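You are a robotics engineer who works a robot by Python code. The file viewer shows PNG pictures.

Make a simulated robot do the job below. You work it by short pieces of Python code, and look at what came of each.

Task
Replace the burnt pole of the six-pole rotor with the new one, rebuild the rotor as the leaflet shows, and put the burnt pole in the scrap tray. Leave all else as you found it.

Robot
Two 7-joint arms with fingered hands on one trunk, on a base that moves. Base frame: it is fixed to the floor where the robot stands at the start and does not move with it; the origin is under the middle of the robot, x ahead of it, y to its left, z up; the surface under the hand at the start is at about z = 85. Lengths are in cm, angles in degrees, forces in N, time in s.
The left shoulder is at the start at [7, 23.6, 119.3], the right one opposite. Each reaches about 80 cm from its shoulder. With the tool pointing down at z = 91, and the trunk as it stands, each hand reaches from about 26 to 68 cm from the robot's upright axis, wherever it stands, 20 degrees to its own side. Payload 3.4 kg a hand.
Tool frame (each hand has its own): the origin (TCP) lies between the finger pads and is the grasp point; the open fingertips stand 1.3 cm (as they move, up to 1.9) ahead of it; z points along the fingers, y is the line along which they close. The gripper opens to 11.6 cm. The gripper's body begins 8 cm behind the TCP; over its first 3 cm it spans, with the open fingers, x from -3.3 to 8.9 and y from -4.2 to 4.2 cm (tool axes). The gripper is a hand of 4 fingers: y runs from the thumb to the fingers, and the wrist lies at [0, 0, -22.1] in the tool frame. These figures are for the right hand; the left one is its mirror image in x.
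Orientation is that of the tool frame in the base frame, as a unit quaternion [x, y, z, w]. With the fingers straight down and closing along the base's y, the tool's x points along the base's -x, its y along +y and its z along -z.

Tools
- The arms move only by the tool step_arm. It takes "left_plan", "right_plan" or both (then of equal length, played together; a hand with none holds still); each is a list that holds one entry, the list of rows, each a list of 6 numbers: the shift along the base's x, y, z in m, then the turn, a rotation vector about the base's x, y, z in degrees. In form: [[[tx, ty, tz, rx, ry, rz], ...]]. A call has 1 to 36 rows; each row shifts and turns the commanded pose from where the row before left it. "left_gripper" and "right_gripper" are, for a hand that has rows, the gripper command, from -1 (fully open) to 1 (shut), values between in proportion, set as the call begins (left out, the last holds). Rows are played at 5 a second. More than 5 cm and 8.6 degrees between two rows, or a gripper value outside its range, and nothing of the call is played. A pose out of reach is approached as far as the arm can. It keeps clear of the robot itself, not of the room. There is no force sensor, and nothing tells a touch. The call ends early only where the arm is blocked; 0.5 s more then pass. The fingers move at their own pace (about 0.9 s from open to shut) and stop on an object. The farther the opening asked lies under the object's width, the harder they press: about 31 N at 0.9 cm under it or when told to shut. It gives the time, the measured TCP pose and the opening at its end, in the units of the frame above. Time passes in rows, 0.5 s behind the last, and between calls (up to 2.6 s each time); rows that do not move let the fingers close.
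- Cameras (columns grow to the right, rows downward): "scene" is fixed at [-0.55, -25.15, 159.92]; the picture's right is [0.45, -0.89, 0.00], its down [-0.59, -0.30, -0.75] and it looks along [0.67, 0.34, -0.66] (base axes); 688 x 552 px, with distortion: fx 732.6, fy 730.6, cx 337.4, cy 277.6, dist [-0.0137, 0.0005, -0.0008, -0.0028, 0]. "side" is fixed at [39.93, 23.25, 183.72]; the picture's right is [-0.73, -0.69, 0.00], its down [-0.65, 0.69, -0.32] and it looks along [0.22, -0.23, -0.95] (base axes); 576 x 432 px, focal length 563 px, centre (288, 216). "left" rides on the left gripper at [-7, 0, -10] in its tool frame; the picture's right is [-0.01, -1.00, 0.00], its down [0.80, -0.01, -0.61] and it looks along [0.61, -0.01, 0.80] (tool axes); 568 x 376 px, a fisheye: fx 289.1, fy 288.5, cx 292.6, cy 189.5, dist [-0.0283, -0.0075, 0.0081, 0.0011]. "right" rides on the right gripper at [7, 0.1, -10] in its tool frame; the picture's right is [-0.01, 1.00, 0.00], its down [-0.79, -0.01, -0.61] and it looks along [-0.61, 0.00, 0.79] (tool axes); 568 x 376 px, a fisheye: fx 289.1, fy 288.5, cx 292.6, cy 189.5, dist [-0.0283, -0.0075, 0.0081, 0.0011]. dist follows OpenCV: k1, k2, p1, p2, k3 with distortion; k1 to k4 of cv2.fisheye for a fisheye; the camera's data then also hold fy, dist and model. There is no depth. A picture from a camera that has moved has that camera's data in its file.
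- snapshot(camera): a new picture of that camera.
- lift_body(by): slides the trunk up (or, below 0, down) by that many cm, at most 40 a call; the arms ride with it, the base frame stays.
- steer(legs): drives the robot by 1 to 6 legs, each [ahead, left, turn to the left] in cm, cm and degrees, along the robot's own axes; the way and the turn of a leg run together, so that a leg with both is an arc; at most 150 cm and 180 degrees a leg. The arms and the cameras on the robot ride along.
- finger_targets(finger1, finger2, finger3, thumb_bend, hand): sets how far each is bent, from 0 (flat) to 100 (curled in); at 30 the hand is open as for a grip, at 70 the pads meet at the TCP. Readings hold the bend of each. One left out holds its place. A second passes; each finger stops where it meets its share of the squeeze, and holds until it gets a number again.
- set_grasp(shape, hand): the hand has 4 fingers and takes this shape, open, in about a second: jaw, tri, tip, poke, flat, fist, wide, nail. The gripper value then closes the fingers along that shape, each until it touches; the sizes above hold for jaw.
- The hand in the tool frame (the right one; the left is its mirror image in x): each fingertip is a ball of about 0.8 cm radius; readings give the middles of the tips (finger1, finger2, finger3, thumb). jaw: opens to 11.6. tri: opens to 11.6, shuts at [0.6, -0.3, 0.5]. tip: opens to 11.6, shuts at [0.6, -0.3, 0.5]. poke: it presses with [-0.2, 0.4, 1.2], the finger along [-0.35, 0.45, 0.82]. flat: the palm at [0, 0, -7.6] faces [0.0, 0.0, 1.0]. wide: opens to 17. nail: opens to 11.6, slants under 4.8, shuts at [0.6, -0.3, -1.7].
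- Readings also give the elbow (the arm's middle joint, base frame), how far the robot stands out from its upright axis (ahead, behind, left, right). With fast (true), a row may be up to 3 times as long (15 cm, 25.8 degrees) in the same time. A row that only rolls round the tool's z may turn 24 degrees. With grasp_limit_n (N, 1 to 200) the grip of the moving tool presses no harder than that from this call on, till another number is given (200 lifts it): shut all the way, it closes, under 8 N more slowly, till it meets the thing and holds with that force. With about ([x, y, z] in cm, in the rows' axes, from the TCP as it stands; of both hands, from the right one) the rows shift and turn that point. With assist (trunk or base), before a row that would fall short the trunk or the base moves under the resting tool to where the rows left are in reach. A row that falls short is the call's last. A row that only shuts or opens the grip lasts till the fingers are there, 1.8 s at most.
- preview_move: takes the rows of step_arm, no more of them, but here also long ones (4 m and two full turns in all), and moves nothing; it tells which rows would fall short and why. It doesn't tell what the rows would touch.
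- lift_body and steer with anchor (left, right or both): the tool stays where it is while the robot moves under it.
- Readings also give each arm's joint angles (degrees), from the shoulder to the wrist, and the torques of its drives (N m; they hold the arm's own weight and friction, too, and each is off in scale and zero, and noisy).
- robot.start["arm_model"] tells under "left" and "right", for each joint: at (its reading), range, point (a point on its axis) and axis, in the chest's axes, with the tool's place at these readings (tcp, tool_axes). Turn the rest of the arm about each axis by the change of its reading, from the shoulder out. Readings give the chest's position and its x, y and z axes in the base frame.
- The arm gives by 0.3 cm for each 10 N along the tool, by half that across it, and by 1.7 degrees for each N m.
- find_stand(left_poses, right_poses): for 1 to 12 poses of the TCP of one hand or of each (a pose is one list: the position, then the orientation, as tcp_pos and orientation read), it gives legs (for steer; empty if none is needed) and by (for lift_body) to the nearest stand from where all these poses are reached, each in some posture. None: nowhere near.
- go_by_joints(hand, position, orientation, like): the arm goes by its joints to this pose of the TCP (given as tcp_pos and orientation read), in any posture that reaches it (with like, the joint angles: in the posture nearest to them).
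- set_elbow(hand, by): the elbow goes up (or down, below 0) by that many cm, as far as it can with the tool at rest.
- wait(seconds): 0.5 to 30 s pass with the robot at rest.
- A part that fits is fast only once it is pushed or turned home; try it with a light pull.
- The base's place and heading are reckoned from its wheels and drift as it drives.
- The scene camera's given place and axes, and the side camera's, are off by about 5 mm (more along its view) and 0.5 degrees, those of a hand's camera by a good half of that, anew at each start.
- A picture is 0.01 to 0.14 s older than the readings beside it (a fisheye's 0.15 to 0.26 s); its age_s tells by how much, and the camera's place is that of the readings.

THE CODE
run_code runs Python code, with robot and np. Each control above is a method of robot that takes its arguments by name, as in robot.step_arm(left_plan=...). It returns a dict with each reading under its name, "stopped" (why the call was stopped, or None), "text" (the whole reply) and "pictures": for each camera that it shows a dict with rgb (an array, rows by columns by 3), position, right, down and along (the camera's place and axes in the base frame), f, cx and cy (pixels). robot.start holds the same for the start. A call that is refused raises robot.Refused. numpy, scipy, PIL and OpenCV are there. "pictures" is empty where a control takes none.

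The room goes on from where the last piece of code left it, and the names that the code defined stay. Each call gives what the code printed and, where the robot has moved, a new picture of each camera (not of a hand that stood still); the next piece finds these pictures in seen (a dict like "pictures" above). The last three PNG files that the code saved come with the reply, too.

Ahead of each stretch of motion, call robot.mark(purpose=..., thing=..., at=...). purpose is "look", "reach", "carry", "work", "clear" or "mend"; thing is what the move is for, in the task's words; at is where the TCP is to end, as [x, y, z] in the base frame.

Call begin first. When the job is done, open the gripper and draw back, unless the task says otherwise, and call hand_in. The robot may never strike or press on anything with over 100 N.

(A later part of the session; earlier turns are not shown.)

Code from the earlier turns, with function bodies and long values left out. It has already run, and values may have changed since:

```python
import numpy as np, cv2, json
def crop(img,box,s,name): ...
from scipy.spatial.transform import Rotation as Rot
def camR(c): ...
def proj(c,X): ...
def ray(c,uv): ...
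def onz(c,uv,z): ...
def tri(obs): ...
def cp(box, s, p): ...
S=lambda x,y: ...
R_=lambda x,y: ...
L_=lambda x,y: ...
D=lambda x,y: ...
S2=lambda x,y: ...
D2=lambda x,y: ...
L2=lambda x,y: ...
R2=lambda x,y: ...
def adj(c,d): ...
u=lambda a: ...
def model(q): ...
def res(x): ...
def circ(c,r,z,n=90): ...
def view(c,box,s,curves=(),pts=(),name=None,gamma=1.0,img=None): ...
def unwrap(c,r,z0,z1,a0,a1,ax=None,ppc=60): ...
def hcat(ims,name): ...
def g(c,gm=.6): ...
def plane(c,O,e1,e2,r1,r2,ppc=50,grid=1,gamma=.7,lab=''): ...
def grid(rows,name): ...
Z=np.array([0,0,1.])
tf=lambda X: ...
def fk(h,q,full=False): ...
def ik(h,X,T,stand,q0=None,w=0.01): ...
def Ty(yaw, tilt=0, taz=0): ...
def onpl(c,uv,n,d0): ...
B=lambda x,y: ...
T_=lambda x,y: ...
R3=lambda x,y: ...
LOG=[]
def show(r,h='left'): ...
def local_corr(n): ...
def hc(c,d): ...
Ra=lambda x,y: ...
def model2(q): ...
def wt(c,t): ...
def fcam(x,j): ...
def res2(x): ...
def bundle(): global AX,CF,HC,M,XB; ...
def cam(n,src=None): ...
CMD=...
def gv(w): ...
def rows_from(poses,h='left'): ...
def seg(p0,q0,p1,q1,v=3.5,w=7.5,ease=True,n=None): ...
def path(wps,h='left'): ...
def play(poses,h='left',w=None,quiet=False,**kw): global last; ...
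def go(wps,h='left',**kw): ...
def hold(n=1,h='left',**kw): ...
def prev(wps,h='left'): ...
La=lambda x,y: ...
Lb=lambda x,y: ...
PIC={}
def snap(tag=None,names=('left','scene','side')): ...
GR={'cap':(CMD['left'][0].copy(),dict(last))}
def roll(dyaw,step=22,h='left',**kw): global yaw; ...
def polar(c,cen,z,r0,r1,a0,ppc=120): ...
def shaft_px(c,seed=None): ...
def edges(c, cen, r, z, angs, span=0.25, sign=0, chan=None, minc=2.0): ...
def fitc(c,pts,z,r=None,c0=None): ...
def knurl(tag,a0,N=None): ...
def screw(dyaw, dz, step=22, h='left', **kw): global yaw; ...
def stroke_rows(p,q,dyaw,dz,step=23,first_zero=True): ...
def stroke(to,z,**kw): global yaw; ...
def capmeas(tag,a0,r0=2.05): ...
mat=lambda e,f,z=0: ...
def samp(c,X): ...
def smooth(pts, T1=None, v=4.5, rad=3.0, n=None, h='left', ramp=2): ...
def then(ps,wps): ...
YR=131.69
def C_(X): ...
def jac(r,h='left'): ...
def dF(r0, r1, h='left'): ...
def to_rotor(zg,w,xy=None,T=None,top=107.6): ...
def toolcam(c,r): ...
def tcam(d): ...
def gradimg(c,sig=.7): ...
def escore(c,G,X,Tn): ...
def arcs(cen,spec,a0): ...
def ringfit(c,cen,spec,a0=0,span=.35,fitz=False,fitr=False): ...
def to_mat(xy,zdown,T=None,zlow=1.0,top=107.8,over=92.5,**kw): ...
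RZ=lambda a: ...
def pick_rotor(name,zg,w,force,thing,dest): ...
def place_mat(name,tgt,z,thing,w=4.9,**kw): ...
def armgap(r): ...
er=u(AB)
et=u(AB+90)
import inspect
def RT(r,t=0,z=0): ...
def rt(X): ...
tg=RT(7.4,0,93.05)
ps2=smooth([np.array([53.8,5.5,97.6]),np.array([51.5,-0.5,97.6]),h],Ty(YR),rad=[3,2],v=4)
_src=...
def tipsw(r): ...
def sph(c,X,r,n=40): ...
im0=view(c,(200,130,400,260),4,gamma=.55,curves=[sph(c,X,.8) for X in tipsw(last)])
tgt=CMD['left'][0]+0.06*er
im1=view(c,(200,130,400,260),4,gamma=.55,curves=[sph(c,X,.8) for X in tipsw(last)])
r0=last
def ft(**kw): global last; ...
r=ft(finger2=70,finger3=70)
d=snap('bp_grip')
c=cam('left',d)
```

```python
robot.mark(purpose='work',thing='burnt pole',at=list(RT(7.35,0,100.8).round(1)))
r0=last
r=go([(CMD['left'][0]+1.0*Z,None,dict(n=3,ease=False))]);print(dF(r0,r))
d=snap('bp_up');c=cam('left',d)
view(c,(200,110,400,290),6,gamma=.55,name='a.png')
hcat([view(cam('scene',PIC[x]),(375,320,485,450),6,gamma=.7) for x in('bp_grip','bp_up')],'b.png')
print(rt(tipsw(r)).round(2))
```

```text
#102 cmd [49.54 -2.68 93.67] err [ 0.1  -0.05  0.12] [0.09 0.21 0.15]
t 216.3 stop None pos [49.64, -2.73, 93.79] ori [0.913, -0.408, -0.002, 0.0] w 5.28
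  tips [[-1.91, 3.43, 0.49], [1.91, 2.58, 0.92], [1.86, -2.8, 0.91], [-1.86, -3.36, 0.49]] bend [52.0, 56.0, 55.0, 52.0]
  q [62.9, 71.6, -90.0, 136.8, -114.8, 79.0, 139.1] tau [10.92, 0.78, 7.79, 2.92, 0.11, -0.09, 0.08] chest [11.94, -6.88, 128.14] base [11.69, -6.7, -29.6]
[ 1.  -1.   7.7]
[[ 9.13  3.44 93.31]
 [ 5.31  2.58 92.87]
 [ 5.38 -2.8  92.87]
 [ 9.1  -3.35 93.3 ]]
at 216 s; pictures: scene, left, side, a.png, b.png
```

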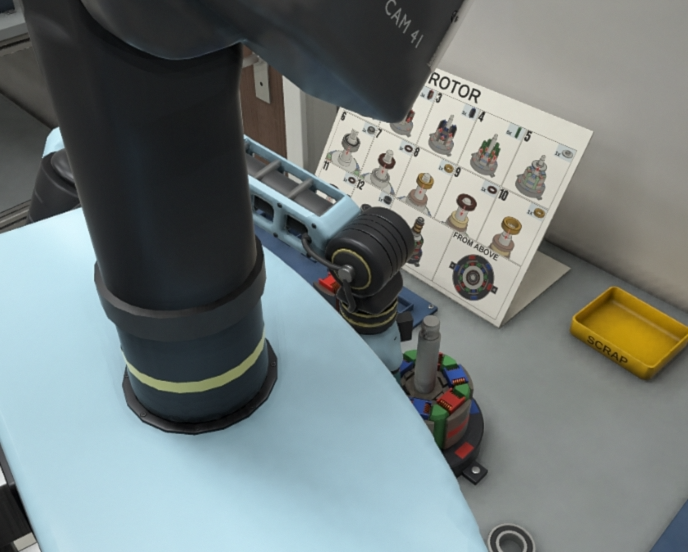

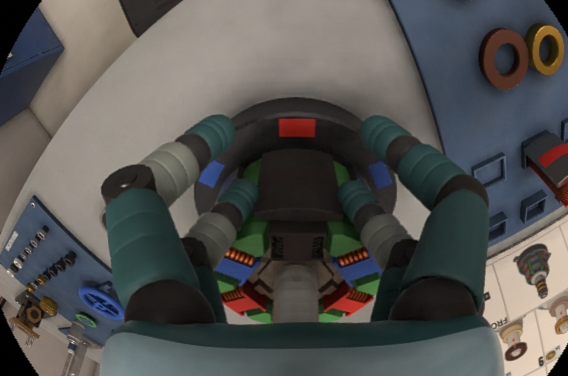

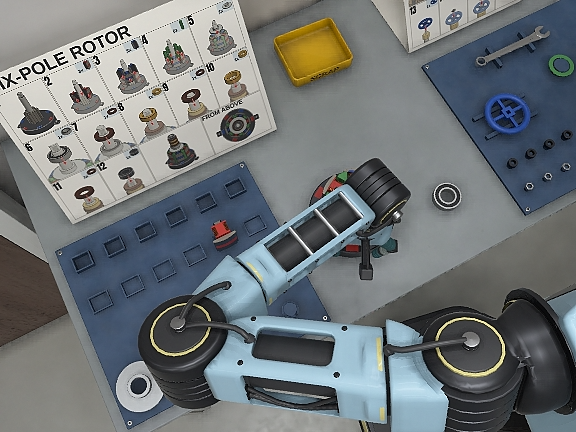

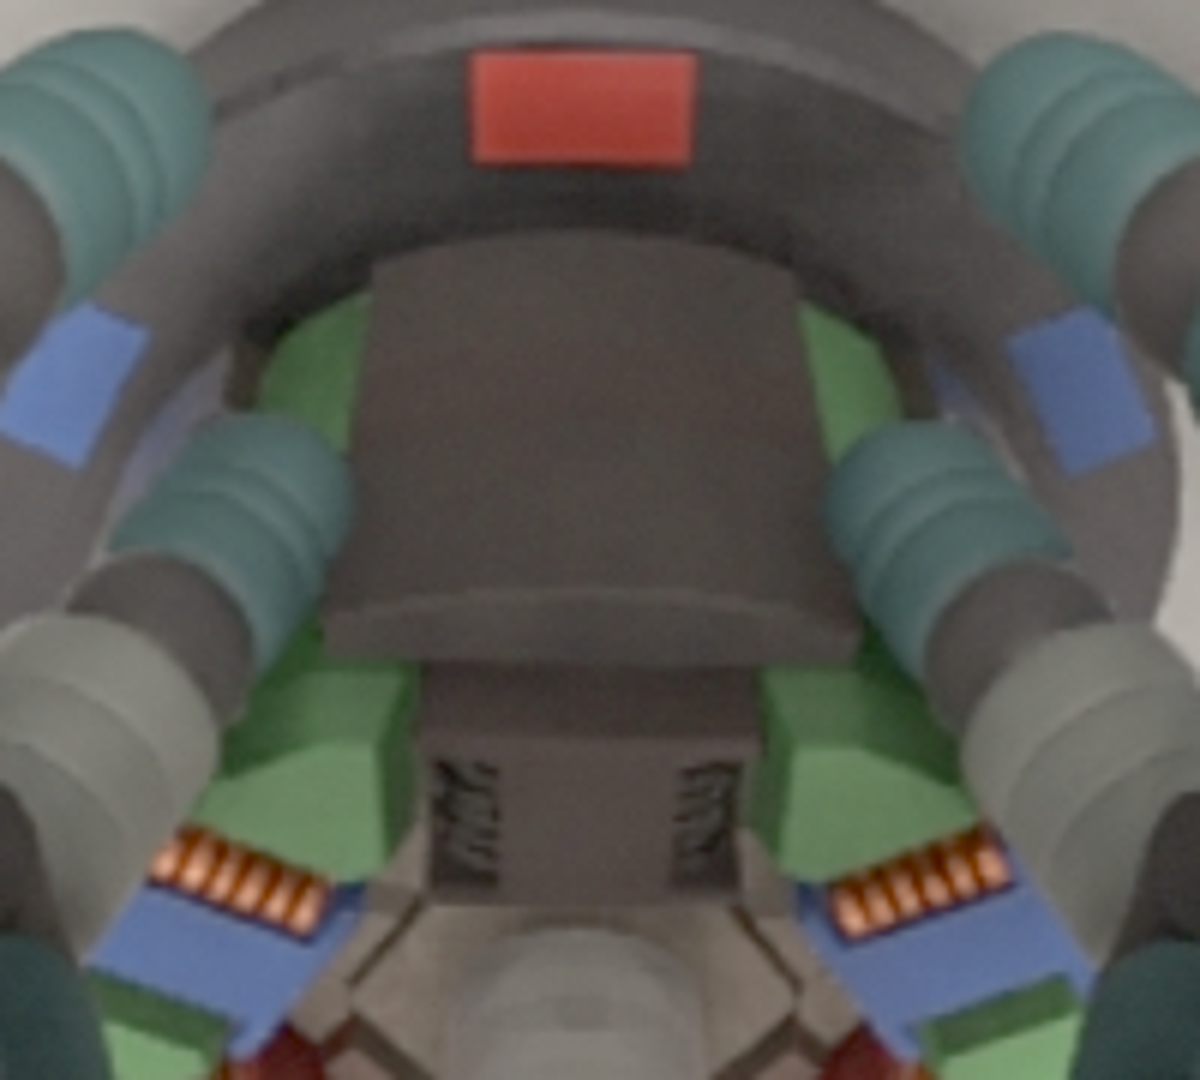

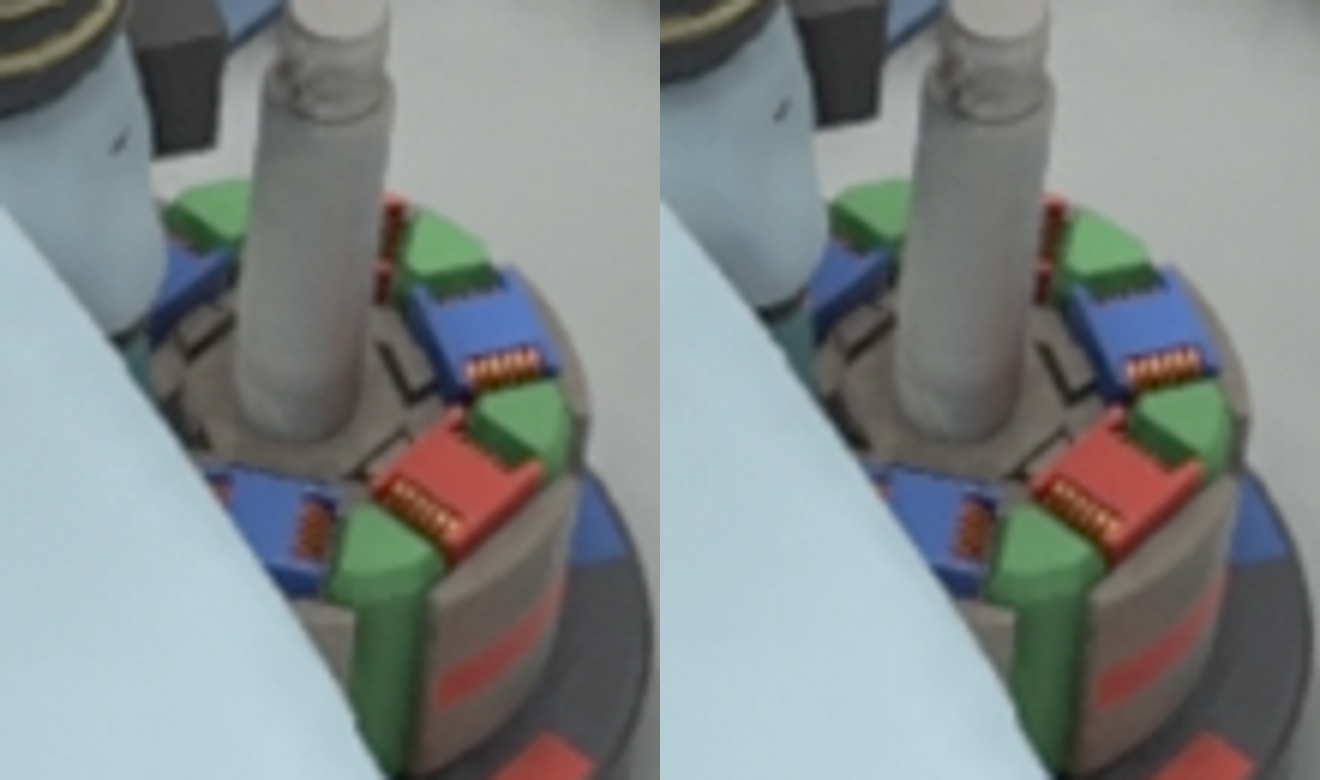

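```python
def track(a,b,uv,hw=5,sr=16):
    A=cv2.resize(a,None,fx=4,fy=4,interpolation=cv2.INTER_CUBIC).astype(np.float32);B=cv2.resize(b,None,fx=4,fy=4,interpolation=cv2.INTER_CUBIC).astype(np.float32)
    x,y=int(round(uv[0]*4+1.5)),int(round(uv[1]*4+1.5));h=hw*4;s=sr*4
    T=A[y-h:y+h+1,x-h:x+h+1];S=B[y-h-s:y+h+s+1,x-h-s:x+h+s+1]
    m=cv2.matchTemplate(S,T,cv2.TM_CCOEFF_NORMED);j,i=np.unravel_index(m.argmax(),m.shape)
    return np.array(uv)+[(i-s)/4,(j-s)/4],m.max()
def px(X,Y): return (200+X/6-.5,110+Y/6-.5)
F={'coilL':(px(240,935),94.4),'coilR':(px(940,935),94.4),'markL':(px(478,190),87.9),'markR':(px(703,190),87.9),'hubL':(px(360,1035),93.7),'hubR':(px(810,1035),93.7),
   'shoeL':(px(328,700),93.75),'shoeR':(px(868,700),93.75),'bobL':(px(460,850),94.5),'bobR':(px(715,850),94.5),'wedL':(px(385,812),94.9),'wedR':(px(808,812),94.9),'botL':(px(375,305),88.6),'botR':(px(805,305),88.6)}
c0=cam('left',PIC['bp_grip'])
for tag in['bp_pre','bp_up']:
  c1=cam('left',PIC[tag]);print(tag)
  for k,(uv,z) in F.items():
    X=onz(c0,uv,z);u1,m=track(c0['rgb'],c1['rgb'],uv,hw=6)
    p=proj(c1,X)[0];pz=proj(c1,X+.1*Z)[0]-p
    print(k,rt(X).round(2),'moved',(u1-uv).round(2),'vs static',(u1-p).round(2),'per mm z',pz.round(2),round(m,2))
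```

```text
bp_pre
coilL [ 2.6   2.76 94.4 ] moved [3.75 1.75] vs static [2.9  0.52] per mm z [-0.24  1.56] 0.97
coilR [ 2.64 -3.13 94.4 ] moved [-5.25  2.  ] vs static [-6.31  0.87] per mm z [0.28 1.54] 0.97
markL [ 6.1   0.94 87.9 ] moved [-0.75 -0.25] vs static [-1.52 -1.07] per mm z [-0.06  0.79] 1.0
markR [ 6.13 -1.3  87.9 ] moved [-0.5  -0.25] vs static [-1.35 -1.08] per mm z [0.12 0.79] 1.0
hubL [ 0.11  1.98 93.7 ] moved [-0.75  0.25] vs static [-1.53 -0.88] per mm z [-0.12  1.4 ] 0.98
hubR [ 0.14 -2.38 93.7 ] moved [-0.5   0.25] vs static [-1.4  -0.81] per mm z [0.16 1.39] 0.97
shoeL [ 4.79  1.89 93.75] moved [-1.75  0.  ] vs static [-2.7  -1.22] per mm z [-0.21  1.53] 0.92
shoeR [ 4.83 -2.28 93.75] moved [ 2.5  -1.25] vs static [ 1.34 -2.41] per mm z [0.28 1.52] 0.77
bobL [ 3.92  0.87 94.5 ] moved [-0.75  0.  ] vs static [-1.77 -1.26] per mm z [-0.08  1.65] 0.76
bobR [ 3.94 -1.1  94.5 ] moved [-1.    0.25] vs static [-2.11 -0.98] per mm z [0.14 1.64] 0.86
wedL [ 4.8   1.37 94.9 ] moved [-2.25 -0.75] vs static [-3.31 -2.07] per mm z [-0.16  1.73] 0.99
wedR [ 4.83 -1.69 94.9 ] moved [ 0.75 -1.  ] vs static [-0.47 -2.26] per mm z [0.24 1.72] 0.96
botL [ 5.17  1.94 88.6 ] moved [-1.   -0.25] vs static [-1.74 -1.12] per mm z [-0.15  0.89] 0.98
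botR [ 5.23 -2.32 88.6 ] moved [-0.5  -0.25] vs static [-1.39 -1.12] per mm z [0.2  0.89] 0.97
bp_up
coilL [ 2.6   2.76 94.4 ] moved [ 4.5 -8. ] vs static [0.43 0.74] per mm z [-0.22  1.47] 0.97
coilR [ 2.64 -3.13 94.4 ] moved [  1. -11.] vs static [ 1.07 -2.19] per mm z [0.28 1.45] 0.94
markL [ 6.1   0.94 87.9 ] moved [-0.75 -4.25] vs static [-3.15 -0.99] per mm z [-0.06  0.73] 0.99
markR [ 6.13 -1.3  87.9 ] moved [-2.   -4.25] vs static [-3.01 -1.01] per mm z [0.12 0.73] 1.0
hubL [ 0.11  1.98 93.7 ] moved [-0.75 -8.75] vs static [-3.7  -0.79] per mm z [-0.11  1.33] 0.97
hubR [ 0.14 -2.38 93.7 ] moved [-2.25 -8.5 ] vs static [-2.96 -0.48] per mm z [0.15 1.32] 0.96
shoeL [ 4.79  1.89 93.75] moved [ 1.   -8.75] vs static [-2.98 -0.57] per mm z [-0.19  1.42] 0.88
shoeR [ 4.83 -2.28 93.75] moved [-3.25 -6.  ] vs static [-3.45  2.19] per mm z [0.27 1.41] 0.78
bobL [ 3.92  0.87 94.5 ] moved [-0.25 -8.5 ] vs static [-3.3   0.63] per mm z [-0.07  1.53] 0.66
bobR [ 3.94 -1.1  94.5 ] moved [-2.5  -1.25] vs static [-3.84  7.9 ] per mm z [0.14 1.53] 0.73
wedL [ 4.8   1.37 94.9 ] moved [ -1.25 -10.25] vs static [-5.03 -0.71] per mm z [-0.14  1.6 ] 0.99
wedR [ 4.83 -1.69 94.9 ] moved [ -2.5 -10.5] vs static [-3.21 -0.94] per mm z [0.23 1.59] 0.98
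botL [ 5.17  1.94 88.6 ] moved [ 0.   -5.25] vs static [-3.01 -1.24] per mm z [-0.13  0.83] 0.97
botR [ 5.23 -2.32 88.6 ] moved [-1.75 -4.5 ] vs static [-2.16 -0.52] per mm z [0.19 0.83] 0.94
at 216 s; pictures: none, as the robot has not moved
```

```python
for k,(p,r) in GR.items():
    print(k,np.round(r['left_tcp_pos'],2),r['left_gripper_width'],r['left_fingertips'],r['left_bend'])
for i,l in enumerate(LOG[:22]):
    r=l[3]
    if l[0]=='left': print(i,r['time'],np.round(r['left_tcp_pos'],2),np.round(l[1],2),r['left_gripper_width'],np.array(r['left_fingertips']).round(2).tolist())
for l in LOG[-4:]: print(l[3]['left_joint torques'],l[3]['left_tcp_pos'],l[1].round(2))
print(LOG[-2][3]['text'])
```

```text
cap [ 54.46  -8.05 104.4 ] 1.74 [[-1.96, 1.86, 0.49], [1.86, 1.76, 0.51], [1.95, -1.87, 0.46], [-2.04, -1.56, 0.47]] [63.0, 63.0, 63.0, 64.0]
cap_free [ 54.52  -7.98 105.42] 1.6 [[-1.91, 1.61, 0.34], [1.91, 1.32, 0.43], [1.87, -1.44, 0.28], [-2.0, -1.36, 0.47]] [65.0, 66.0, 66.0, 65.0]
b3 [ 54.47  -8.1  103.23] 3.01 [[-1.91, 2.31, 0.58], [1.89, 2.03, 0.42], [1.85, -2.32, 0.38], [-1.8, -2.2, 0.37]] [59.0, 62.0, 60.0, 60.0]
s2 [ 54.54  -8.22 102.63] 2.61 [[-1.86, 2.11, 0.45], [1.8, 1.84, 0.33], [1.91, -1.85, 0.42], [-1.9, -1.92, 0.39]] [61.0, 63.0, 63.0, 61.0]
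b2 [ 54.62  -8.21 101.14] 3.17 [[-1.91, 2.36, 0.46], [1.88, 1.89, 0.36], [1.91, -2.29, 0.43], [-1.91, -2.08, 0.36]] [59.0, 63.0, 60.0, 59.0]
s1 [ 54.43  -8.07 100.75] 2.37 [[-1.95, 1.95, 0.45], [1.85, 1.81, 0.36], [1.9, -1.82, 0.38], [-1.9, -1.92, 0.4]] [63.0, 63.0, 62.0, 62.0]
b1 [54.41 -8.09 99.71] 3.12 [[-1.92, 2.26, 0.53], [1.94, 2.18, 0.41], [1.91, -2.33, 0.44], [-1.78, -2.41, 0.38]] [60.0, 60.0, 60.0, 59.0]
be [54.45 -8.11 98.52] 3.43 [[-1.86, 2.65, 0.52], [1.93, 2.49, 0.3], [1.89, -2.41, 0.56], [-1.91, -2.37, 0.47]] [58.0, 59.0, 59.0, 58.0]
pl [54.53 -8.17 97.21] 1.9 [[-1.86, 1.83, 0.48], [1.94, 1.51, 0.47], [1.87, -1.42, 0.43], [-1.86, -1.74, 0.42]] [63.0, 65.0, 66.0, 63.0]
bp [49.55 -2.66 93.19] 5.28 [[-1.91, 3.43, 0.49], [1.91, 2.58, 0.92], [1.86, -2.8, 0.91], [-1.86, -3.36, 0.49]] [52.0, 57.0, 55.0, 52.0]
0 9.8 [ 54.25  -8.01 109.14] [ 54.29  -8.13 109.  ] 5.46 [[-1.91, 3.46, 0.54], [1.89, 3.46, 0.4], [1.85, -3.46, 0.45], [-1.86, -3.64, 0.53]]
1 11.2 [ 54.45  -8.1  104.4 ] [ 54.51  -8.29 104.35] 5.46 [[-1.91, 3.46, 0.54], [1.89, 3.46, 0.4], [1.85, -3.46, 0.45], [-1.86, -3.64, 0.53]]
2 13.2 [ 54.46  -8.05 104.4 ] [ 54.51  -8.29 104.35] 1.74 [[-1.96, 1.86, 0.49], [1.86, 1.76, 0.51], [1.95, -1.87, 0.46], [-2.04, -1.56, 0.47]]
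3 14.3 [ 54.45  -7.97 104.55] [ 54.51  -8.29 105.15] 1.58 [[-1.9, 1.48, 0.44], [1.86, 1.61, 0.4], [1.88, -1.44, 0.42], [-1.93, -1.36, 0.42]]
4 15.0 [ 54.48  -8.05 104.58] [ 54.51  -8.29 104.35] 1.66 [[-1.88, 1.41, 0.37], [1.88, 1.64, 0.38], [1.88, -1.44, 0.42], [-2.04, -1.29, 0.36]]
5 16.6 [ 54.49  -8.06 104.54] [ 54.51  -8.21 104.35] 1.67 [[-1.89, 1.49, 0.31], [1.88, 1.64, 0.38], [1.87, -1.44, 0.37], [-2.04, -1.29, 0.36]]
6 17.9 [ 54.33  -8.01 104.27] [ 54.51  -8.21 104.27] 4.41 [[-1.81, 2.95, 0.36], [1.93, 2.87, 0.39], [1.84, -2.95, 0.45], [-1.79, -2.89, 0.41]]
7 21.7 [ 54.34  -7.98 104.23] [ 54.51  -8.21 104.27] 4.31 [[-1.93, 2.91, 0.49], [1.93, 2.87, 0.39], [1.84, -2.95, 0.45], [-1.79, -2.89, 0.41]]
8 23.1 [ 54.34  -7.98 104.27] [ 54.51  -8.21 104.27] 1.77 [[-1.8, 1.77, 0.55], [1.87, 1.93, 0.51], [1.9, -1.74, 0.5], [-1.9, -1.76, 0.5]]
9 27.2 [ 54.43  -8.07 104.2 ] [ 54.51  -8.21 104.27] 1.79 [[-1.8, 1.77, 0.55], [1.94, 1.86, 0.46], [1.91, -1.65, 0.38], [-1.93, -1.65, 0.46]]
10 28.1 [ 54.48  -8.03 104.44] [ 54.51  -8.21 104.77] 1.75 [[-1.8, 1.77, 0.55], [1.94, 1.86, 0.46], [1.91, -1.65, 0.38], [-1.96, -1.65, 0.51]]
11 29.5 [ 54.53  -8.05 104.48] [ 54.51  -8.21 105.37] 1.79 [[-1.8, 1.77, 0.55], [1.94, 1.86, 0.46], [1.96, -1.58, 0.39], [-2.15, -1.59, 0.44]]
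12 30.2 [ 54.51  -8.03 104.46] [ 54.51  -8.21 104.27] 1.8 [[-1.8, 1.77, 0.55], [1.94, 1.86, 0.46], [1.96, -1.58, 0.39], [-2.15, -1.59, 0.44]]
13 31.8 [ 54.54  -8.14 104.74] [ 54.51  -8.21 105.87] 1.56 [[-1.86, 1.52, 0.4], [1.86, 1.4, 0.44], [1.88, -1.28, 0.28], [-2.01, -1.11, 0.29]]
14 32.6 [ 54.43  -7.96 104.71] [ 54.51  -8.21 104.62] 1.56 [[-1.86, 1.52, 0.4], [1.89, 1.34, 0.4], [1.88, -1.28, 0.28], [-2.14, -1.03, 0.21]]
15 34.0 [ 54.48  -8.06 104.67] [ 54.51  -8.21 104.62] 4.34 [[-1.97, 2.87, 0.37], [1.97, 2.91, 0.38], [1.94, -2.89, 0.39], [-1.92, -2.94, 0.36]]
16 34.8 [ 54.57  -8.04 104.12] [ 54.58  -8.3  104.15] 4.29 [[-1.97, 2.87, 0.37], [1.97, 2.91, 0.38], [1.9, -2.92, 0.54], [-1.92, -2.94, 0.36]]
17 38.1 [ 54.39  -8.05 104.01] [ 54.58  -8.3  104.15] 4.31 [[-1.97, 2.87, 0.37], [1.92, 2.94, 0.4], [1.9, -2.92, 0.54], [-1.92, -2.94, 0.36]]
18 39.5 [ 54.41  -8.19 104.32] [ 54.58  -8.3  104.15] 1.86 [[-1.87, 1.76, 0.5], [1.92, 1.79, 0.49], [1.96, -1.82, 0.53], [-1.9, -1.81, 0.51]]
19 40.9 [ 54.44  -8.16 104.31] [ 54.58  -8.3  104.15] 1.92 [[-1.87, 1.76, 0.5], [1.92, 1.79, 0.49], [1.96, -1.82, 0.53], [-2.05, -1.75, 0.45]]
20 41.5 [ 54.42  -8.14 104.31] [ 54.58  -8.3  104.15] 1.92 [[-1.87, 1.76, 0.5], [1.92, 1.79, 0.49], [1.96, -1.82, 0.53], [-2.05, -1.75, 0.45]]
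21 42.1 [ 54.4   -8.15 104.3 ] [ 54.58  -8.3  104.15] 1.92 [[-1.87, 1.76, 0.5], [1.92, 1.79, 0.49], [1.96, -1.82, 0.53], [-2.05, -1.75, 0.45]]
[8.28, 1.08, 6.42, 2.54, 0.29, 0.05, 0.07] [49.63, -2.61, 96.83] [49.58 -2.72 96.47]
[8.35, 2.02, 5.53, 3.69, 0.31, 0.0, 0.19] [49.53, -2.71, 93.13] [49.54 -2.68 92.67]
[8.7, 2.26, 5.28, 2.99, 0.33, -0.07, 0.08] [49.55, -2.66, 93.19] [49.54 -2.68 92.67]
[10.92, 0.78, 7.79, 2.92, 0.11, -0.09, 0.08] [49.64, -2.73, 93.79] [49.54 -2.68 93.67]
time: 215.3
left_tcp_pos: [49.55, -2.66, 93.19]
left_orientation: [0.913, -0.408, 0.0, 0.001]
left_gripper_width: 5.28
left_shape: fingers
left_bend: [52.0, 57.0, 55.0, 52.0]
left_fingertips: [[-1.91, 3.43, 0.49], [1.91, 2.58, 0.92], [1.86, -2.8, 0.91], [-1.86, -3.36, 0.49]]
left_joint angles: [62.2, 71.2, -90.8, 136.1, -116.1, 78.1, 139.2]
left_joint torques: [8.7, 2.26, 5.28, 2.99, 0.33, -0.07, 0.08]
left_elbow: [50.66, 26.66, 122.91]
right_tcp_pos: [33.45, -41.66, 118.45]
right_orientation: [0.256, 0.967, 0.001, -0.001]
right_gripper_width: 11.59
right_shape: jaw
right_bend: [30.0, 30.0, 30.0, 30.0]
right_fingertips: [[1.87, 6.6, 0.48], [-1.98, 6.62, 0.53], [-1.87, -6.61, 0.53], [1.89, -6.51, 0.47]]
right_joint angles: [-24.7, 130.5, 44.0, 125.2, 126.7, -78.8, -34.7]
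right_joint torques: [7.97, 3.92, 4.12, -2.94, -0.01, -0.13, -0.01]
right_elbow: [4.9, -53.03, 145.13]
trunk travel left (down, up): [-78.9, 15.1]
robot x, y, heading: [11.69, -6.7, -29.6]
stands out: [41.1, 26.3, 54.7, 50.5]
chest position: [11.88, -6.89, 128.15]
chest axes: [[0.869, -0.4948, -0.0015], [0.4948, 0.869, -0.0001], [0.0013, -0.0007, 1.0]]
at 216 s; pictures: none, as the robot has not moved
```

```python
from scipy.optimize import least_squares
def shiftcam(c,x):
    d=dict(c);R=Rot.from_rotvec(x[3:6]).as_matrix()
    d['position']=np.array(c['position'])+x[:3]
    for k in('right','down','along'): d[k]=R@np.array(c[k])
    return d
c0=cam('left',PIC['bp_grip'])
# fixed features: (pixel, z)
FS=[(px(478,190),87.9),(px(703,190),87.9),(px(478,75),87.9),(px(706,75),87.9),(px(140,365),87.9),(px(1032,372),87.9),(px(360,1035),93.7),(px(810,1035),93.7),
    ((511,59),86.4),((545,51),86.8),((494,172),85.9),((515,213),86.5),((98,302),86),((232,308),94.4),((364,308),94.4)]
def refine(c1,hw=6):
    X=[];U=[]
    for uv,z in FS:
        u1,m=track(c0['rgb'],c1['rgb'],uv,hw=hw,sr=14)
        if m>.9:X.append(onz(c0,uv,z));U.append(u1)
    X=np.array(X);U=np.array(U)
    s=least_squares(lambda x:np.r_[(proj(shiftcam(c1,x),X)-U).ravel(),x[3:]*200],np.zeros(6),loss='soft_l1',f_scale=.3)
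    print(len(X),s.x[:3].round(3),np.degrees(s.x[3:]).round(2),np.abs(s.fun[:-3]).mean().round(2));return shiftcam(c1,s.x)
def track(a,b,uv,hw=5,sr=16):
    A=cv2.copyMakeBorder(cv2.resize(a,None,fx=4,fy=4,interpolation=cv2.INTER_CUBIC),120,120,120,120,cv2.BORDER_REPLICATE).astype(np.float32);B=cv2.copyMakeBorder(cv2.resize(b,None,fx=4,fy=4,interpolation=cv2.INTER_CUBIC),120,120,120,120,cv2.BORDER_REPLICATE).astype(np.float32)
    x,y=int(round(uv[0]*4+1.5))+120,int(round(uv[1]*4+1.5))+120;h=hw*4;s=sr*4
    m=cv2.matchTemplate(B[y-h-s:y+h+s+1,x-h-s:x+h+s+1],A[y-h:y+h+1,x-h:x+h+1],cv2.TM_CCOEFF_NORMED);j,i=np.unravel_index(m.argmax(),m.shape)
    return np.array(uv)+[(i-s)/4,(j-s)/4],m.max()
CC={'grip':c0,'pre':refine(cam('left',PIC['bp_pre'])),'up':refine(cam('left',PIC['bp_up']))}
ims=[]
for k in('pre','grip','up'):
    ims.append(plane(CC[k],RT(0,0,94.5),et,-er,(-2.9,2.6),(-6.4,-1.5),ppc=95,gamma=.45,lab=k,grid=.5))
hcat(ims,'a.png')
ims=[plane(CC[k],RT(0,0,88.6),et,-er,(-2.9,2.6),(-7.5,-4),ppc=95,gamma=.45,lab=k,grid=.5) for k in('pre','grip','up')]
hcat(ims,'b.png')
```

```text
15 [ 0.113 -0.004  0.031] [0.04 0.06 0.01] 0.13
15 [ 0.204  0.08  -0.01 ] [-0.04  0.02  0.01] 0.16
at 216 s; pictures: a.png, b.png
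```

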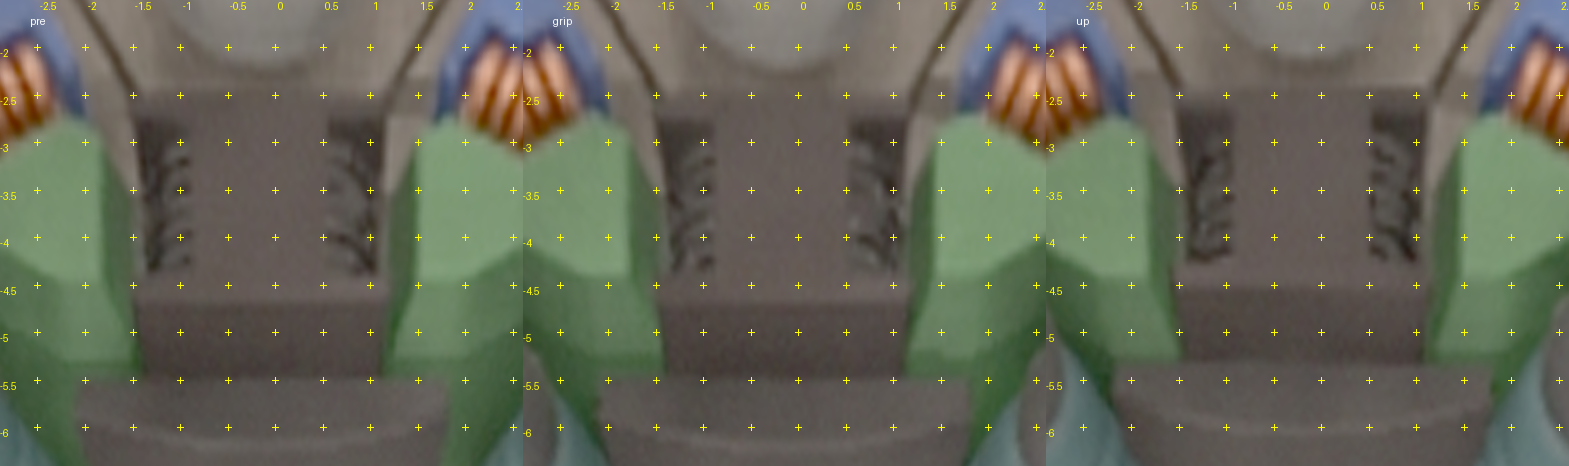

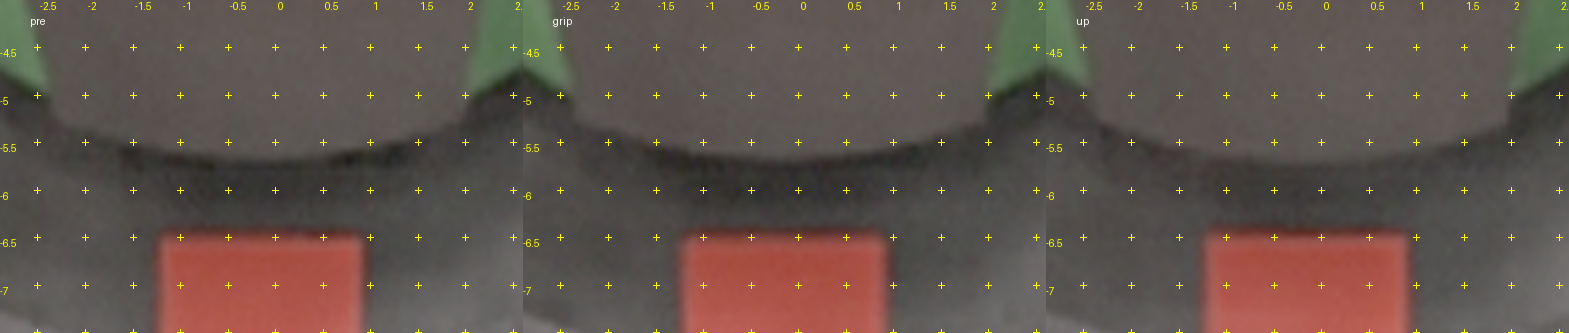

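```python
robot.mark(purpose='mend',thing='burnt pole',at=list(RT(7.35,0,90.15).round(1)))
p=CMD['left'][0].copy();q=CMD['left'][1]
tgt=p.copy();tgt[2]=90.15-0.45
r=play([(p-.3*Z,q),(p-1.1*Z,q),(p-2.3*Z,q),(p-3.4*Z,q),(tgt,q)],w=5.2)
r0=last;d0=snap('bp_pre2',('left',))
r=hold(1,w=2.2,grasp_limit_n=30);print(dF(r0,r))
d=snap('bp_grip2');GR['bp2']=(CMD['left'][0].copy(),dict(last))
hcat([view(cam('left',x),(205,130,395,325),4.2,gamma=.5) for x in(d0,d)],'a.png')
print(rt(tipsw(r)).round(2))
```

```text
#103 cmd [49.54 -2.68 89.7 ] err [-0.08 -0.04  0.36] [0.05 0.1  0.15]
t 217.9 stop None pos [49.46, -2.72, 90.06] ori [0.913, -0.408, -0.001, 0.0] w 5.32
  tips [[-1.91, 3.43, 0.49], [1.95, 3.43, 0.5], [1.91, -3.39, 0.6], [-1.86, -3.46, 0.51]] bend [52.0, 52.0, 52.0, 52.0]
  q [60.7, 68.8, -95.2, 132.6, -120.6, 74.1, 139.9] tau [8.61, 2.15, 6.28, 3.86, 0.41, 0.02, 0.15] chest [11.93, -6.91, 128.18] base [11.69, -6.7, -29.6]
#104 cmd [49.54 -2.68 89.7 ] err [-0.42  0.18  0.39] [0.14 0.31 0.26]
t 219.6 stop None pos [49.12, -2.5, 90.09] ori [0.913, -0.407, -0.003, 0.0] w 2.07
  tips [[-1.9, 1.76, 0.55], [1.81, 2.78, 0.7], [1.86, -2.52, 0.73], [-1.91, -1.75, 0.52]] bend [63.0, 56.0, 58.0, 63.0]
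  q [60.6, 69.0, -95.2, 132.6, -120.5, 74.2, 140.1] tau [13.56, -0.04, 10.14, 2.47, -1.29, -1.68, -0.11] chest [11.74, -6.77, 128.28] base [11.68, -6.7, -29.6]
[ 7.  -9.   0.7]
[[ 9.64  2.01 89.55]
 [ 5.92  3.02 89.39]
 [ 5.9  -2.28 89.34]
 [ 9.66 -1.5  89.58]]
at 220 s; pictures: scene, left, side, a.png
```

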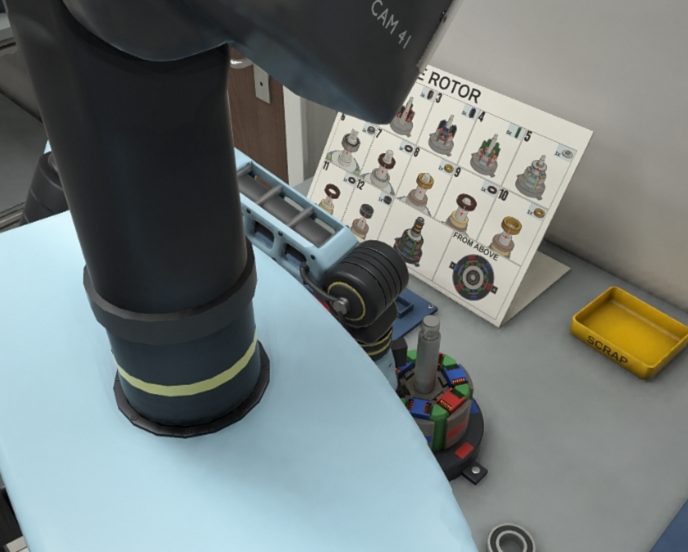

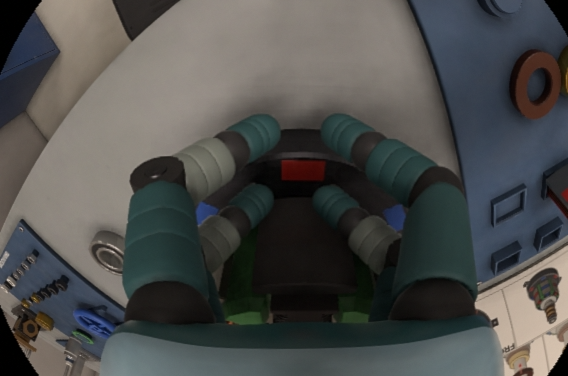

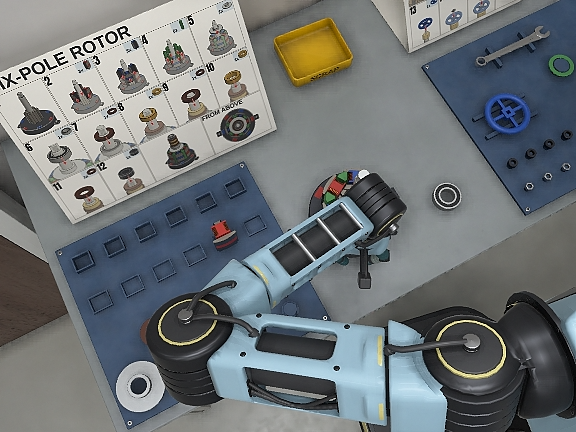

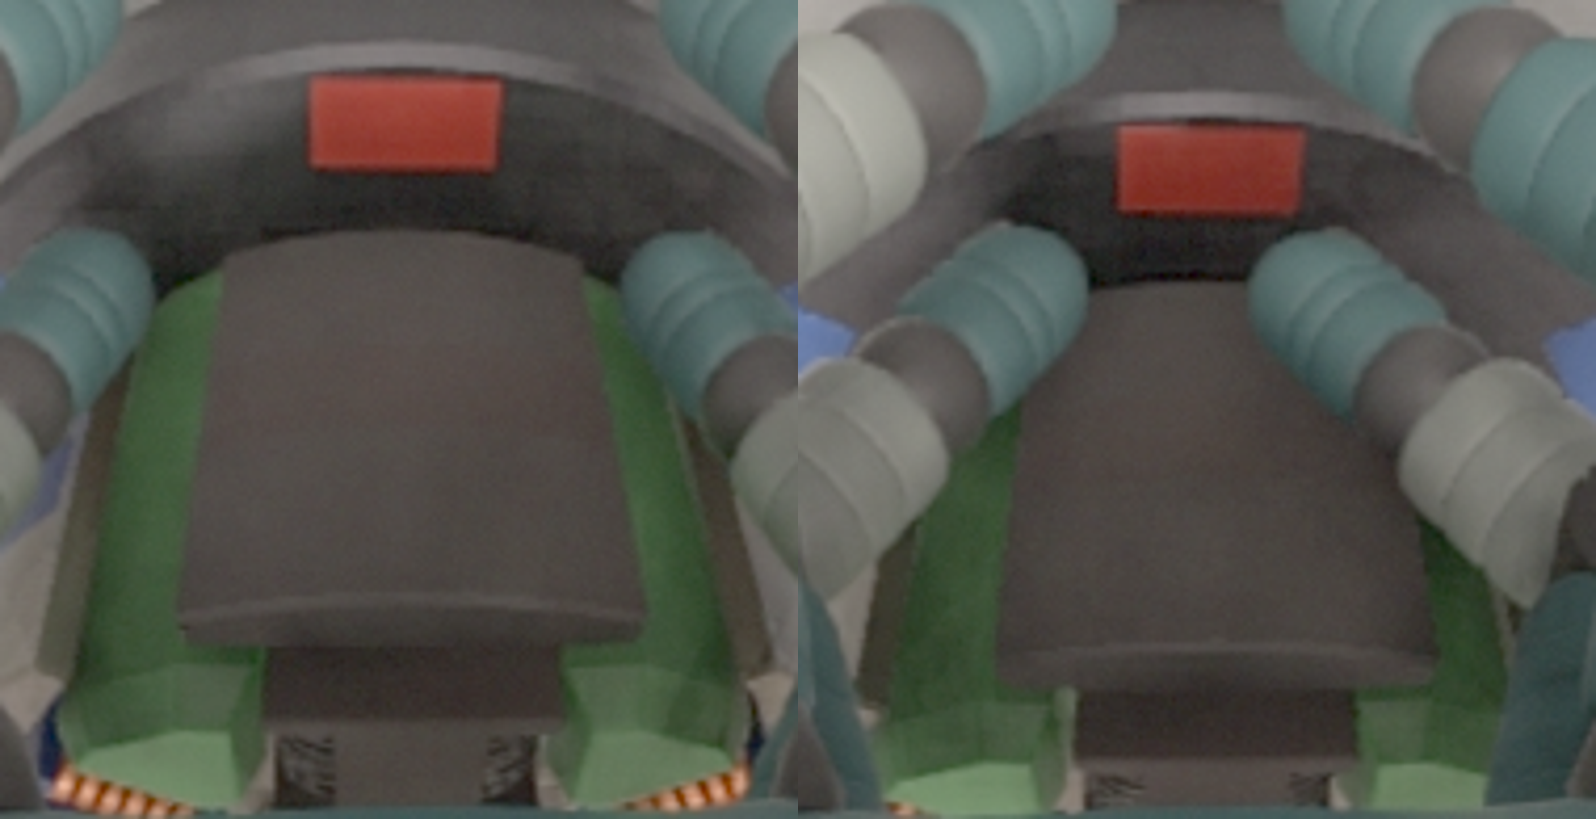

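```python
s=robot.snapshot(camera='left');print({k:v for k,v in s.items() if k not in('pictures','text')});print(s['text'][:600]);print({k:v for k,v in s['pictures']['left'].items() if k!='rgb'})
for t in('bp_pre2','bp_grip2'): print(t,{k:v for k,v in PIC[t]['left'].items() if k in('position','age_s')})
c=cam('left',PIC['bp_pre2'])
def p2(X,Y): return (205+X/4.2-.5,130+Y/4.2-.5)
for nm,uv,z in[('botL',p2(222,262),88.6),('botR',p2(583,265),88.6),('apexB',p2(405,230),88.6),('topL',p2(178,612),93.75),('topR',p2(647,614),93.75),('chL',p2(190,640),93.75),('chR',p2(637,640),93.75),('apexT',p2(410,597),93.75),('markin',p2(405,170),87.9)]:
    print(nm,rt(onz(c,uv,z)).round(2))
print(rt(tipsw(LOG[103][3])).round(2))
hcat([view(cam('left',PIC['bp_pre2']),(195,160,275,250),9,gamma=.5,curves=[sph(c,X,.8) for X in tipsw(LOG[103][3])]),view(cam('left',{'left':s['pictures']['left']}),(215,160,295,250),9,gamma=.5)],'a.png')
```

```text
{'stopped': None, 'taken': ''}
taken
{'position': array([44.44,  2.63, 99.96]), 'right': array([ 7.37e-01,  6.76e-01, -7.00e-04]), 'down': array([ 0.5399, -0.588 ,  0.6023]), 'along': array([ 0.4067, -0.4442, -0.7983]), 'f': 289.1, 'cx': 292.6, 'cy': 189.5, 'fy': 288.5, 'dist': array([-0.0283, -0.0075,  0.0081,  0.0011]), 'model': 'fisheye', 'age_s': 0.182}
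bp_pre2 {'position': array([ 44.78,   2.36, 100.14]), 'age_s': 0.2}
bp_grip2 {'position': array([44.44,  2.63, 99.96]), 'age_s': 0.182}
botL [ 5.27  2.18 88.6 ]
botR [ 5.28 -2.23 88.6 ]
apexB [ 5.78e+00 -3.00e-02  8.86e+01]
topL [ 5.23  2.12 93.75]
topR [ 5.19 -2.19 93.75]
chL [ 4.77  2.06 93.75]
chR [ 4.76 -2.17 93.75]
apexT [5.540e+00 2.000e-02 9.375e+01]
markin [ 6.17e+00 -3.00e-02  8.79e+01]
[[ 9.25  3.57 89.58]
 [ 5.39  3.56 89.56]
 [ 5.45 -3.26 89.45]
 [ 9.22 -3.32 89.55]]
at 220 s; pictures: a.png
```

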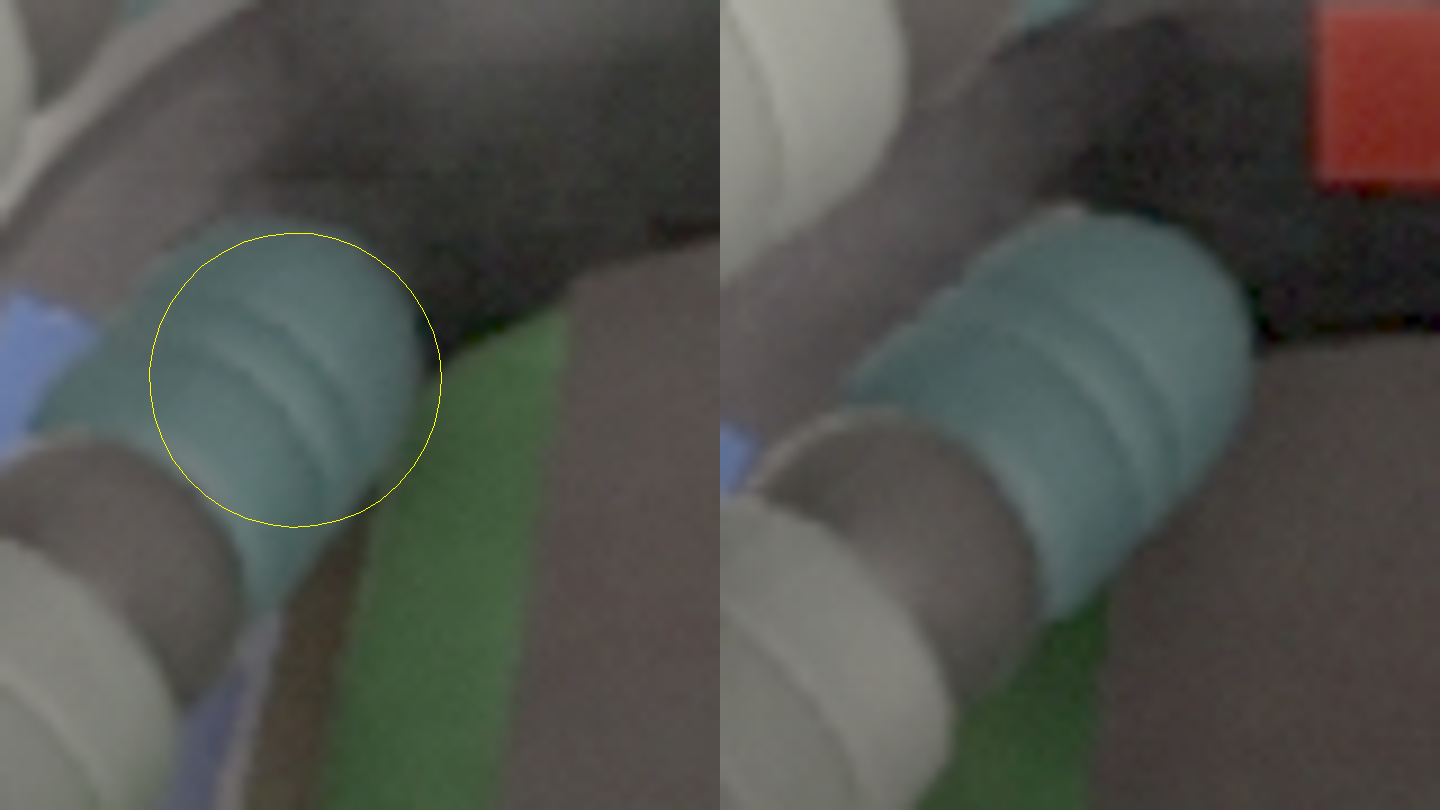

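```python
TH=Ty(YR-180,90,YR)
print(np.round(TH,3))
q=np.array(last['left_joint angles']);st=(11.69,-6.7,-29.6,128.2)
p0=CMD['left'][0].copy()
def trans(n=24):
    out=[];w=np.ones(n);w[0]=w[-1]=.5;S=np.cumsum(w)/w.sum()
    for s in S:
        r_=7.4+ (9.2-7.4)*s+3.0*np.sin(np.pi*s)**.8;z=90.15+(91.3-90.15)*s+3.5*np.sin(np.pi*s)**.8
        out.append((C_(RT(r_,0,z)),Rot.from_matrix(Ty(YR-180*s,90*s,YR))))
    return out
ps=trans(26)
for i,(X,Q) in enumerate(ps):
    q,e=ik('left',X,Q.as_matrix(),st,q)
    R=Q.as_matrix();camp=X+R@[-8,0,-10]
    if i%2==0 or i==len(ps)-1: print(i,rt(X).round(1),q.round(0),round(e,2),'cam',rt(camp).round(1),'wrist',(X-22.1*R[:,2]).round(1))
ext=[(C_(RT(6.75,0,91.3)),ps[-1][1]),(C_(RT(6.75,0,95.3)),ps[-1][1]),(C_(RT(6.75,0,99.3)),ps[-1][1])]
for X,Q in ext:
    q,e=ik('left',X,Q.as_matrix(),st,q);print(q.round(0),e)
rows=rows_from(ps+ext,'left');print(np.round([[np.linalg.norm(r_[:3])*100,np.linalg.norm(r_[3:])] for r_ in rows],1).T)
print(robot.preview_move(left_plan=[rows])['text'])
```

```text
[[-0.     0.747  0.665]
 [ 0.     0.665 -0.747]
 [-1.     0.    -0.   ]]
0 [ 7.6  0.  90.1] [  41.   69.  -75.  133. -125.   78.  133.] 0.0 cam [15.9 -0.5 99.9] wrist [ 48.9  -1.9 112.2]
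2 [ 8.6  0.  91.2] [  29.   76.  -66.  141. -133.   72.  121.] 0.0 cam [17.7 -2.4 99.9] wrist [ 46.4   0.9 113. ]
4 [ 9.4  0.  92.1] [  53.   82.  -95.  144. -141.   61.  113.] 1.15 cam [18.7 -4.2 99.8] wrist [ 44.1   3.5 113.3]
6 [10.1  0.  92.7] [  46.   86.  -94.  144. -152.   52.  101.] 3.0 cam [19.1 -5.8 99.7] wrist [ 41.9   5.9 113. ]
8 [10.6  0.  93.3] [  94.   94. -147.  144. -164.   41.   89.] 4.09 cam [19.  -7.  99.9] wrist [ 39.9   8.2 112.3]
10 [11.   0.  93.6] [  92.  111. -147.  144. -164.   28.   59.] 4.78 cam [ 18.7  -7.7 100.3] wrist [ 38.1  10.1 111.1]
12 [11.2  0.  93.8] [  89.  122. -147.  144. -164.   16.   34.] 4.97 cam [ 18.2  -8.  100.9] wrist [ 36.6  11.9 109.4]
14 [11.2  0.  93.8] [  87.  129. -147.  144. -164.    7.   13.] 5.21 cam [ 17.9  -7.7 101.5] wrist [ 35.3  13.3 107.3]
16 [11.2  0.  93.6] [ -7.  92. -77. 142. -69. -54. -90.] 0.0 cam [ 17.8  -7.  102. ] wrist [ 34.3  14.4 104.9]
18 [10.9  0.  93.3] [ -8.  87. -78. 136. -80. -58. -98.] 0.0 cam [ 17.9  -5.8 102.3] wrist [ 33.7  15.2 102.1]
20 [10.6  0.  92.8] [ -10.   82.  -78.  129.  -90.  -63. -107.] 0.0 cam [ 18.3  -4.2 102.1] wrist [33.3 15.6 99. ]
22 [10.1  0.  92.1] [ -11.   76.  -77.  122.  -98.  -67. -117.] 0.0 cam [ 18.7  -2.4 101.2] wrist [33.2 15.7 95.6]
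24 [ 9.4  0.  91.2] [ -12.   69.  -74.  113. -105.  -70. -126.] 0.0 cam [19.1 -0.5 99.5] wrist [33.5 15.3 91.9]
25 [ 9.1  0.  90.9] [ -13.   67.  -73.  110. -107.  -71. -128.] 0.0 cam [19.1  0.1 98.9] wrist [33.7 15.1 90.9]
[ -10.   66.  -71.  110. -105.  -67. -129.] 1.572842834300147e-06
[ -10.   73.  -71.  120. -102.  -67. -133.] 2.636151980868188e-06
[  -9.   80.  -73.  129.  -99.  -68. -136.] 4.758903482112379e-06
[[0.5 0.8 0.7 0.6 0.6 0.5 0.4 0.4 0.3 0.3 0.2 0.2 0.1 0.1 0.  0.1 0.1 0.2
  0.2 0.3 0.3 0.4 0.4 0.5 0.6 0.5 2.5 4.  4. ]
 [4.  8.  8.  8.  8.  8.  8.  8.  8.  8.  8.  8.  8.  8.  8.  8.  8.  8.
  8.  8.  8.  8.  8.  8.  8.  4.  0.  0.  0. ]]
left hand would fall short: row 4, 5, 6, 7, 8, 9, 10, 11, 12, 13, 14, 15, 16, 17, 18, 19, 21, 22, 23, 24, 29 (row 4: joint 4 at its end (1 is at the shoulder); short by 0.4 cm and 3.0 degrees; another posture of the arm reaches the last pose; with assist the robot looks for a place from which the rows are in reach)
left fingertips at the last pose, as now bent (base frame): [[51.7, -2.4, 101.2], [52.6, -1.9, 97.4], [48.6, -5.4, 97.4], [49.0, -4.8, 101.2]]
at 220 s; pictures: scene, side
```

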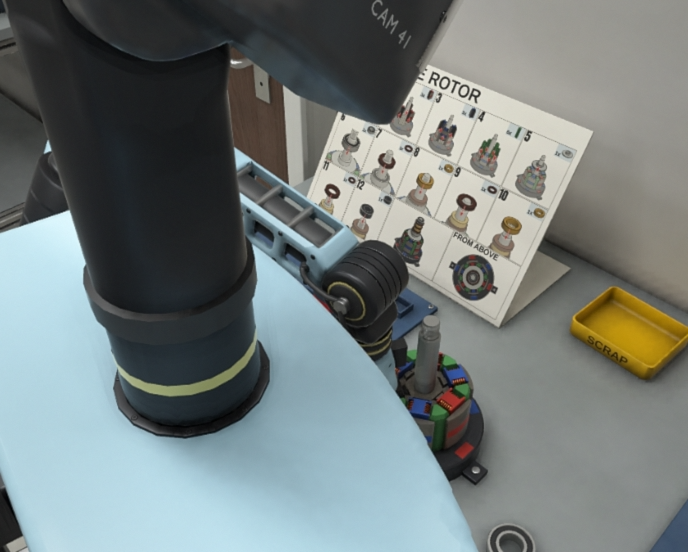

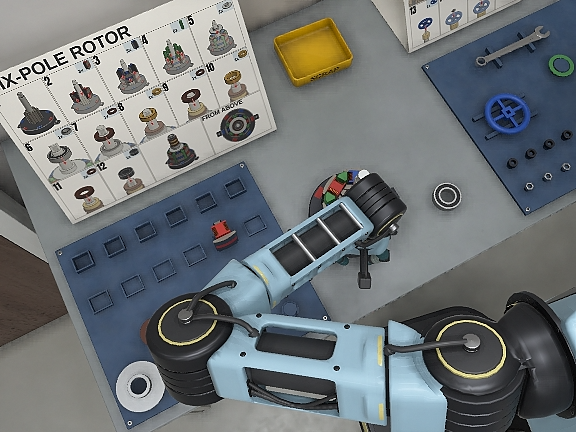

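```python
def trans(n,az0,pw,bul=2.5,up=3.5,r_end=9.0,sgn=-1,r_st=8.0):
    out=[];SS=np.linspace(0,1,400);Qs=[];Xs=[]
    for s in SS:
        tilt=90*s;taz=az0+(YR-az0)*s**pw
        # tool z direction, then roll so that the end pose has the camera on top
        Qs.append(Rot.from_matrix(Ty(YR+sgn*180*s,tilt,taz)))
        Xs.append(C_(RT(r_st+(r_end-r_st)*s+bul*np.sin(np.pi*s)**.7,-1.5*np.sin(np.pi*s),90.15+1.15*s+up*max(np.sin(np.pi*s),0)**.7)))
    A=np.r_[0,np.cumsum([np.degrees((Qs[i+1]*Qs[i].inv()).magnitude()) for i in range(399)])]
    if n is None:n=int(np.ceil(A[-1]/8.2))+1
    w=np.ones(n);w[0]=w[-1]=.5;S=np.cumsum(w)/w.sum()
    idx=[int(np.argmin(abs(A-s*A[-1]))) for s in S]
    return [(Xs[i],Qs[i]) for i in idx]
for az0,pw in[(70,1),(50,1),(70,2),(40,1.5),(85,3)]:
    ps=trans(None,az0,pw)
    ext=[(C_(RT(6.75,0,z)),ps[-1][1]) for z in(91.3,95.3,99.3)]
    rows=rows_from(ps+ext,'left')
    rr=robot.preview_move(left_plan=[rows[:36]]);print(az0,pw,len(ps),np.linalg.norm(np.array(rows)[:,3:],axis=1).max().round(2),rr['text'].split('\n')[0])
```

```text
70 1 29 8.46 every row is in reach
50 1 30 8.56 left hand would fall short: row 27, 28, 29, 30 (row 27: the arm would meet the robot's body; short by 0.4 cm and 8.0 degrees; another posture of the arm reaches the last pose; with assist the robot looks for a place from which the rows are in reach)
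70 2 31 8.37 left hand would fall short: row 27, 28, 29, 30, 31 (row 27: the arm would meet the robot's body; short by 0.1 cm and 3.0 degrees; another posture of the arm reaches the last pose; with assist the robot looks for a place from which the rows are in reach)
40 1.5 32 8.56 left hand would fall short: row 29, 30, 31, 32 (row 29: the arm would meet the robot's body; short by 0.4 cm and 8.0 degrees; another posture of the arm reaches the last pose; with assist the robot looks for a place from which the rows are in reach)
85 3 30 8.72 every row is in reach
at 220 s; pictures: scene, side
```

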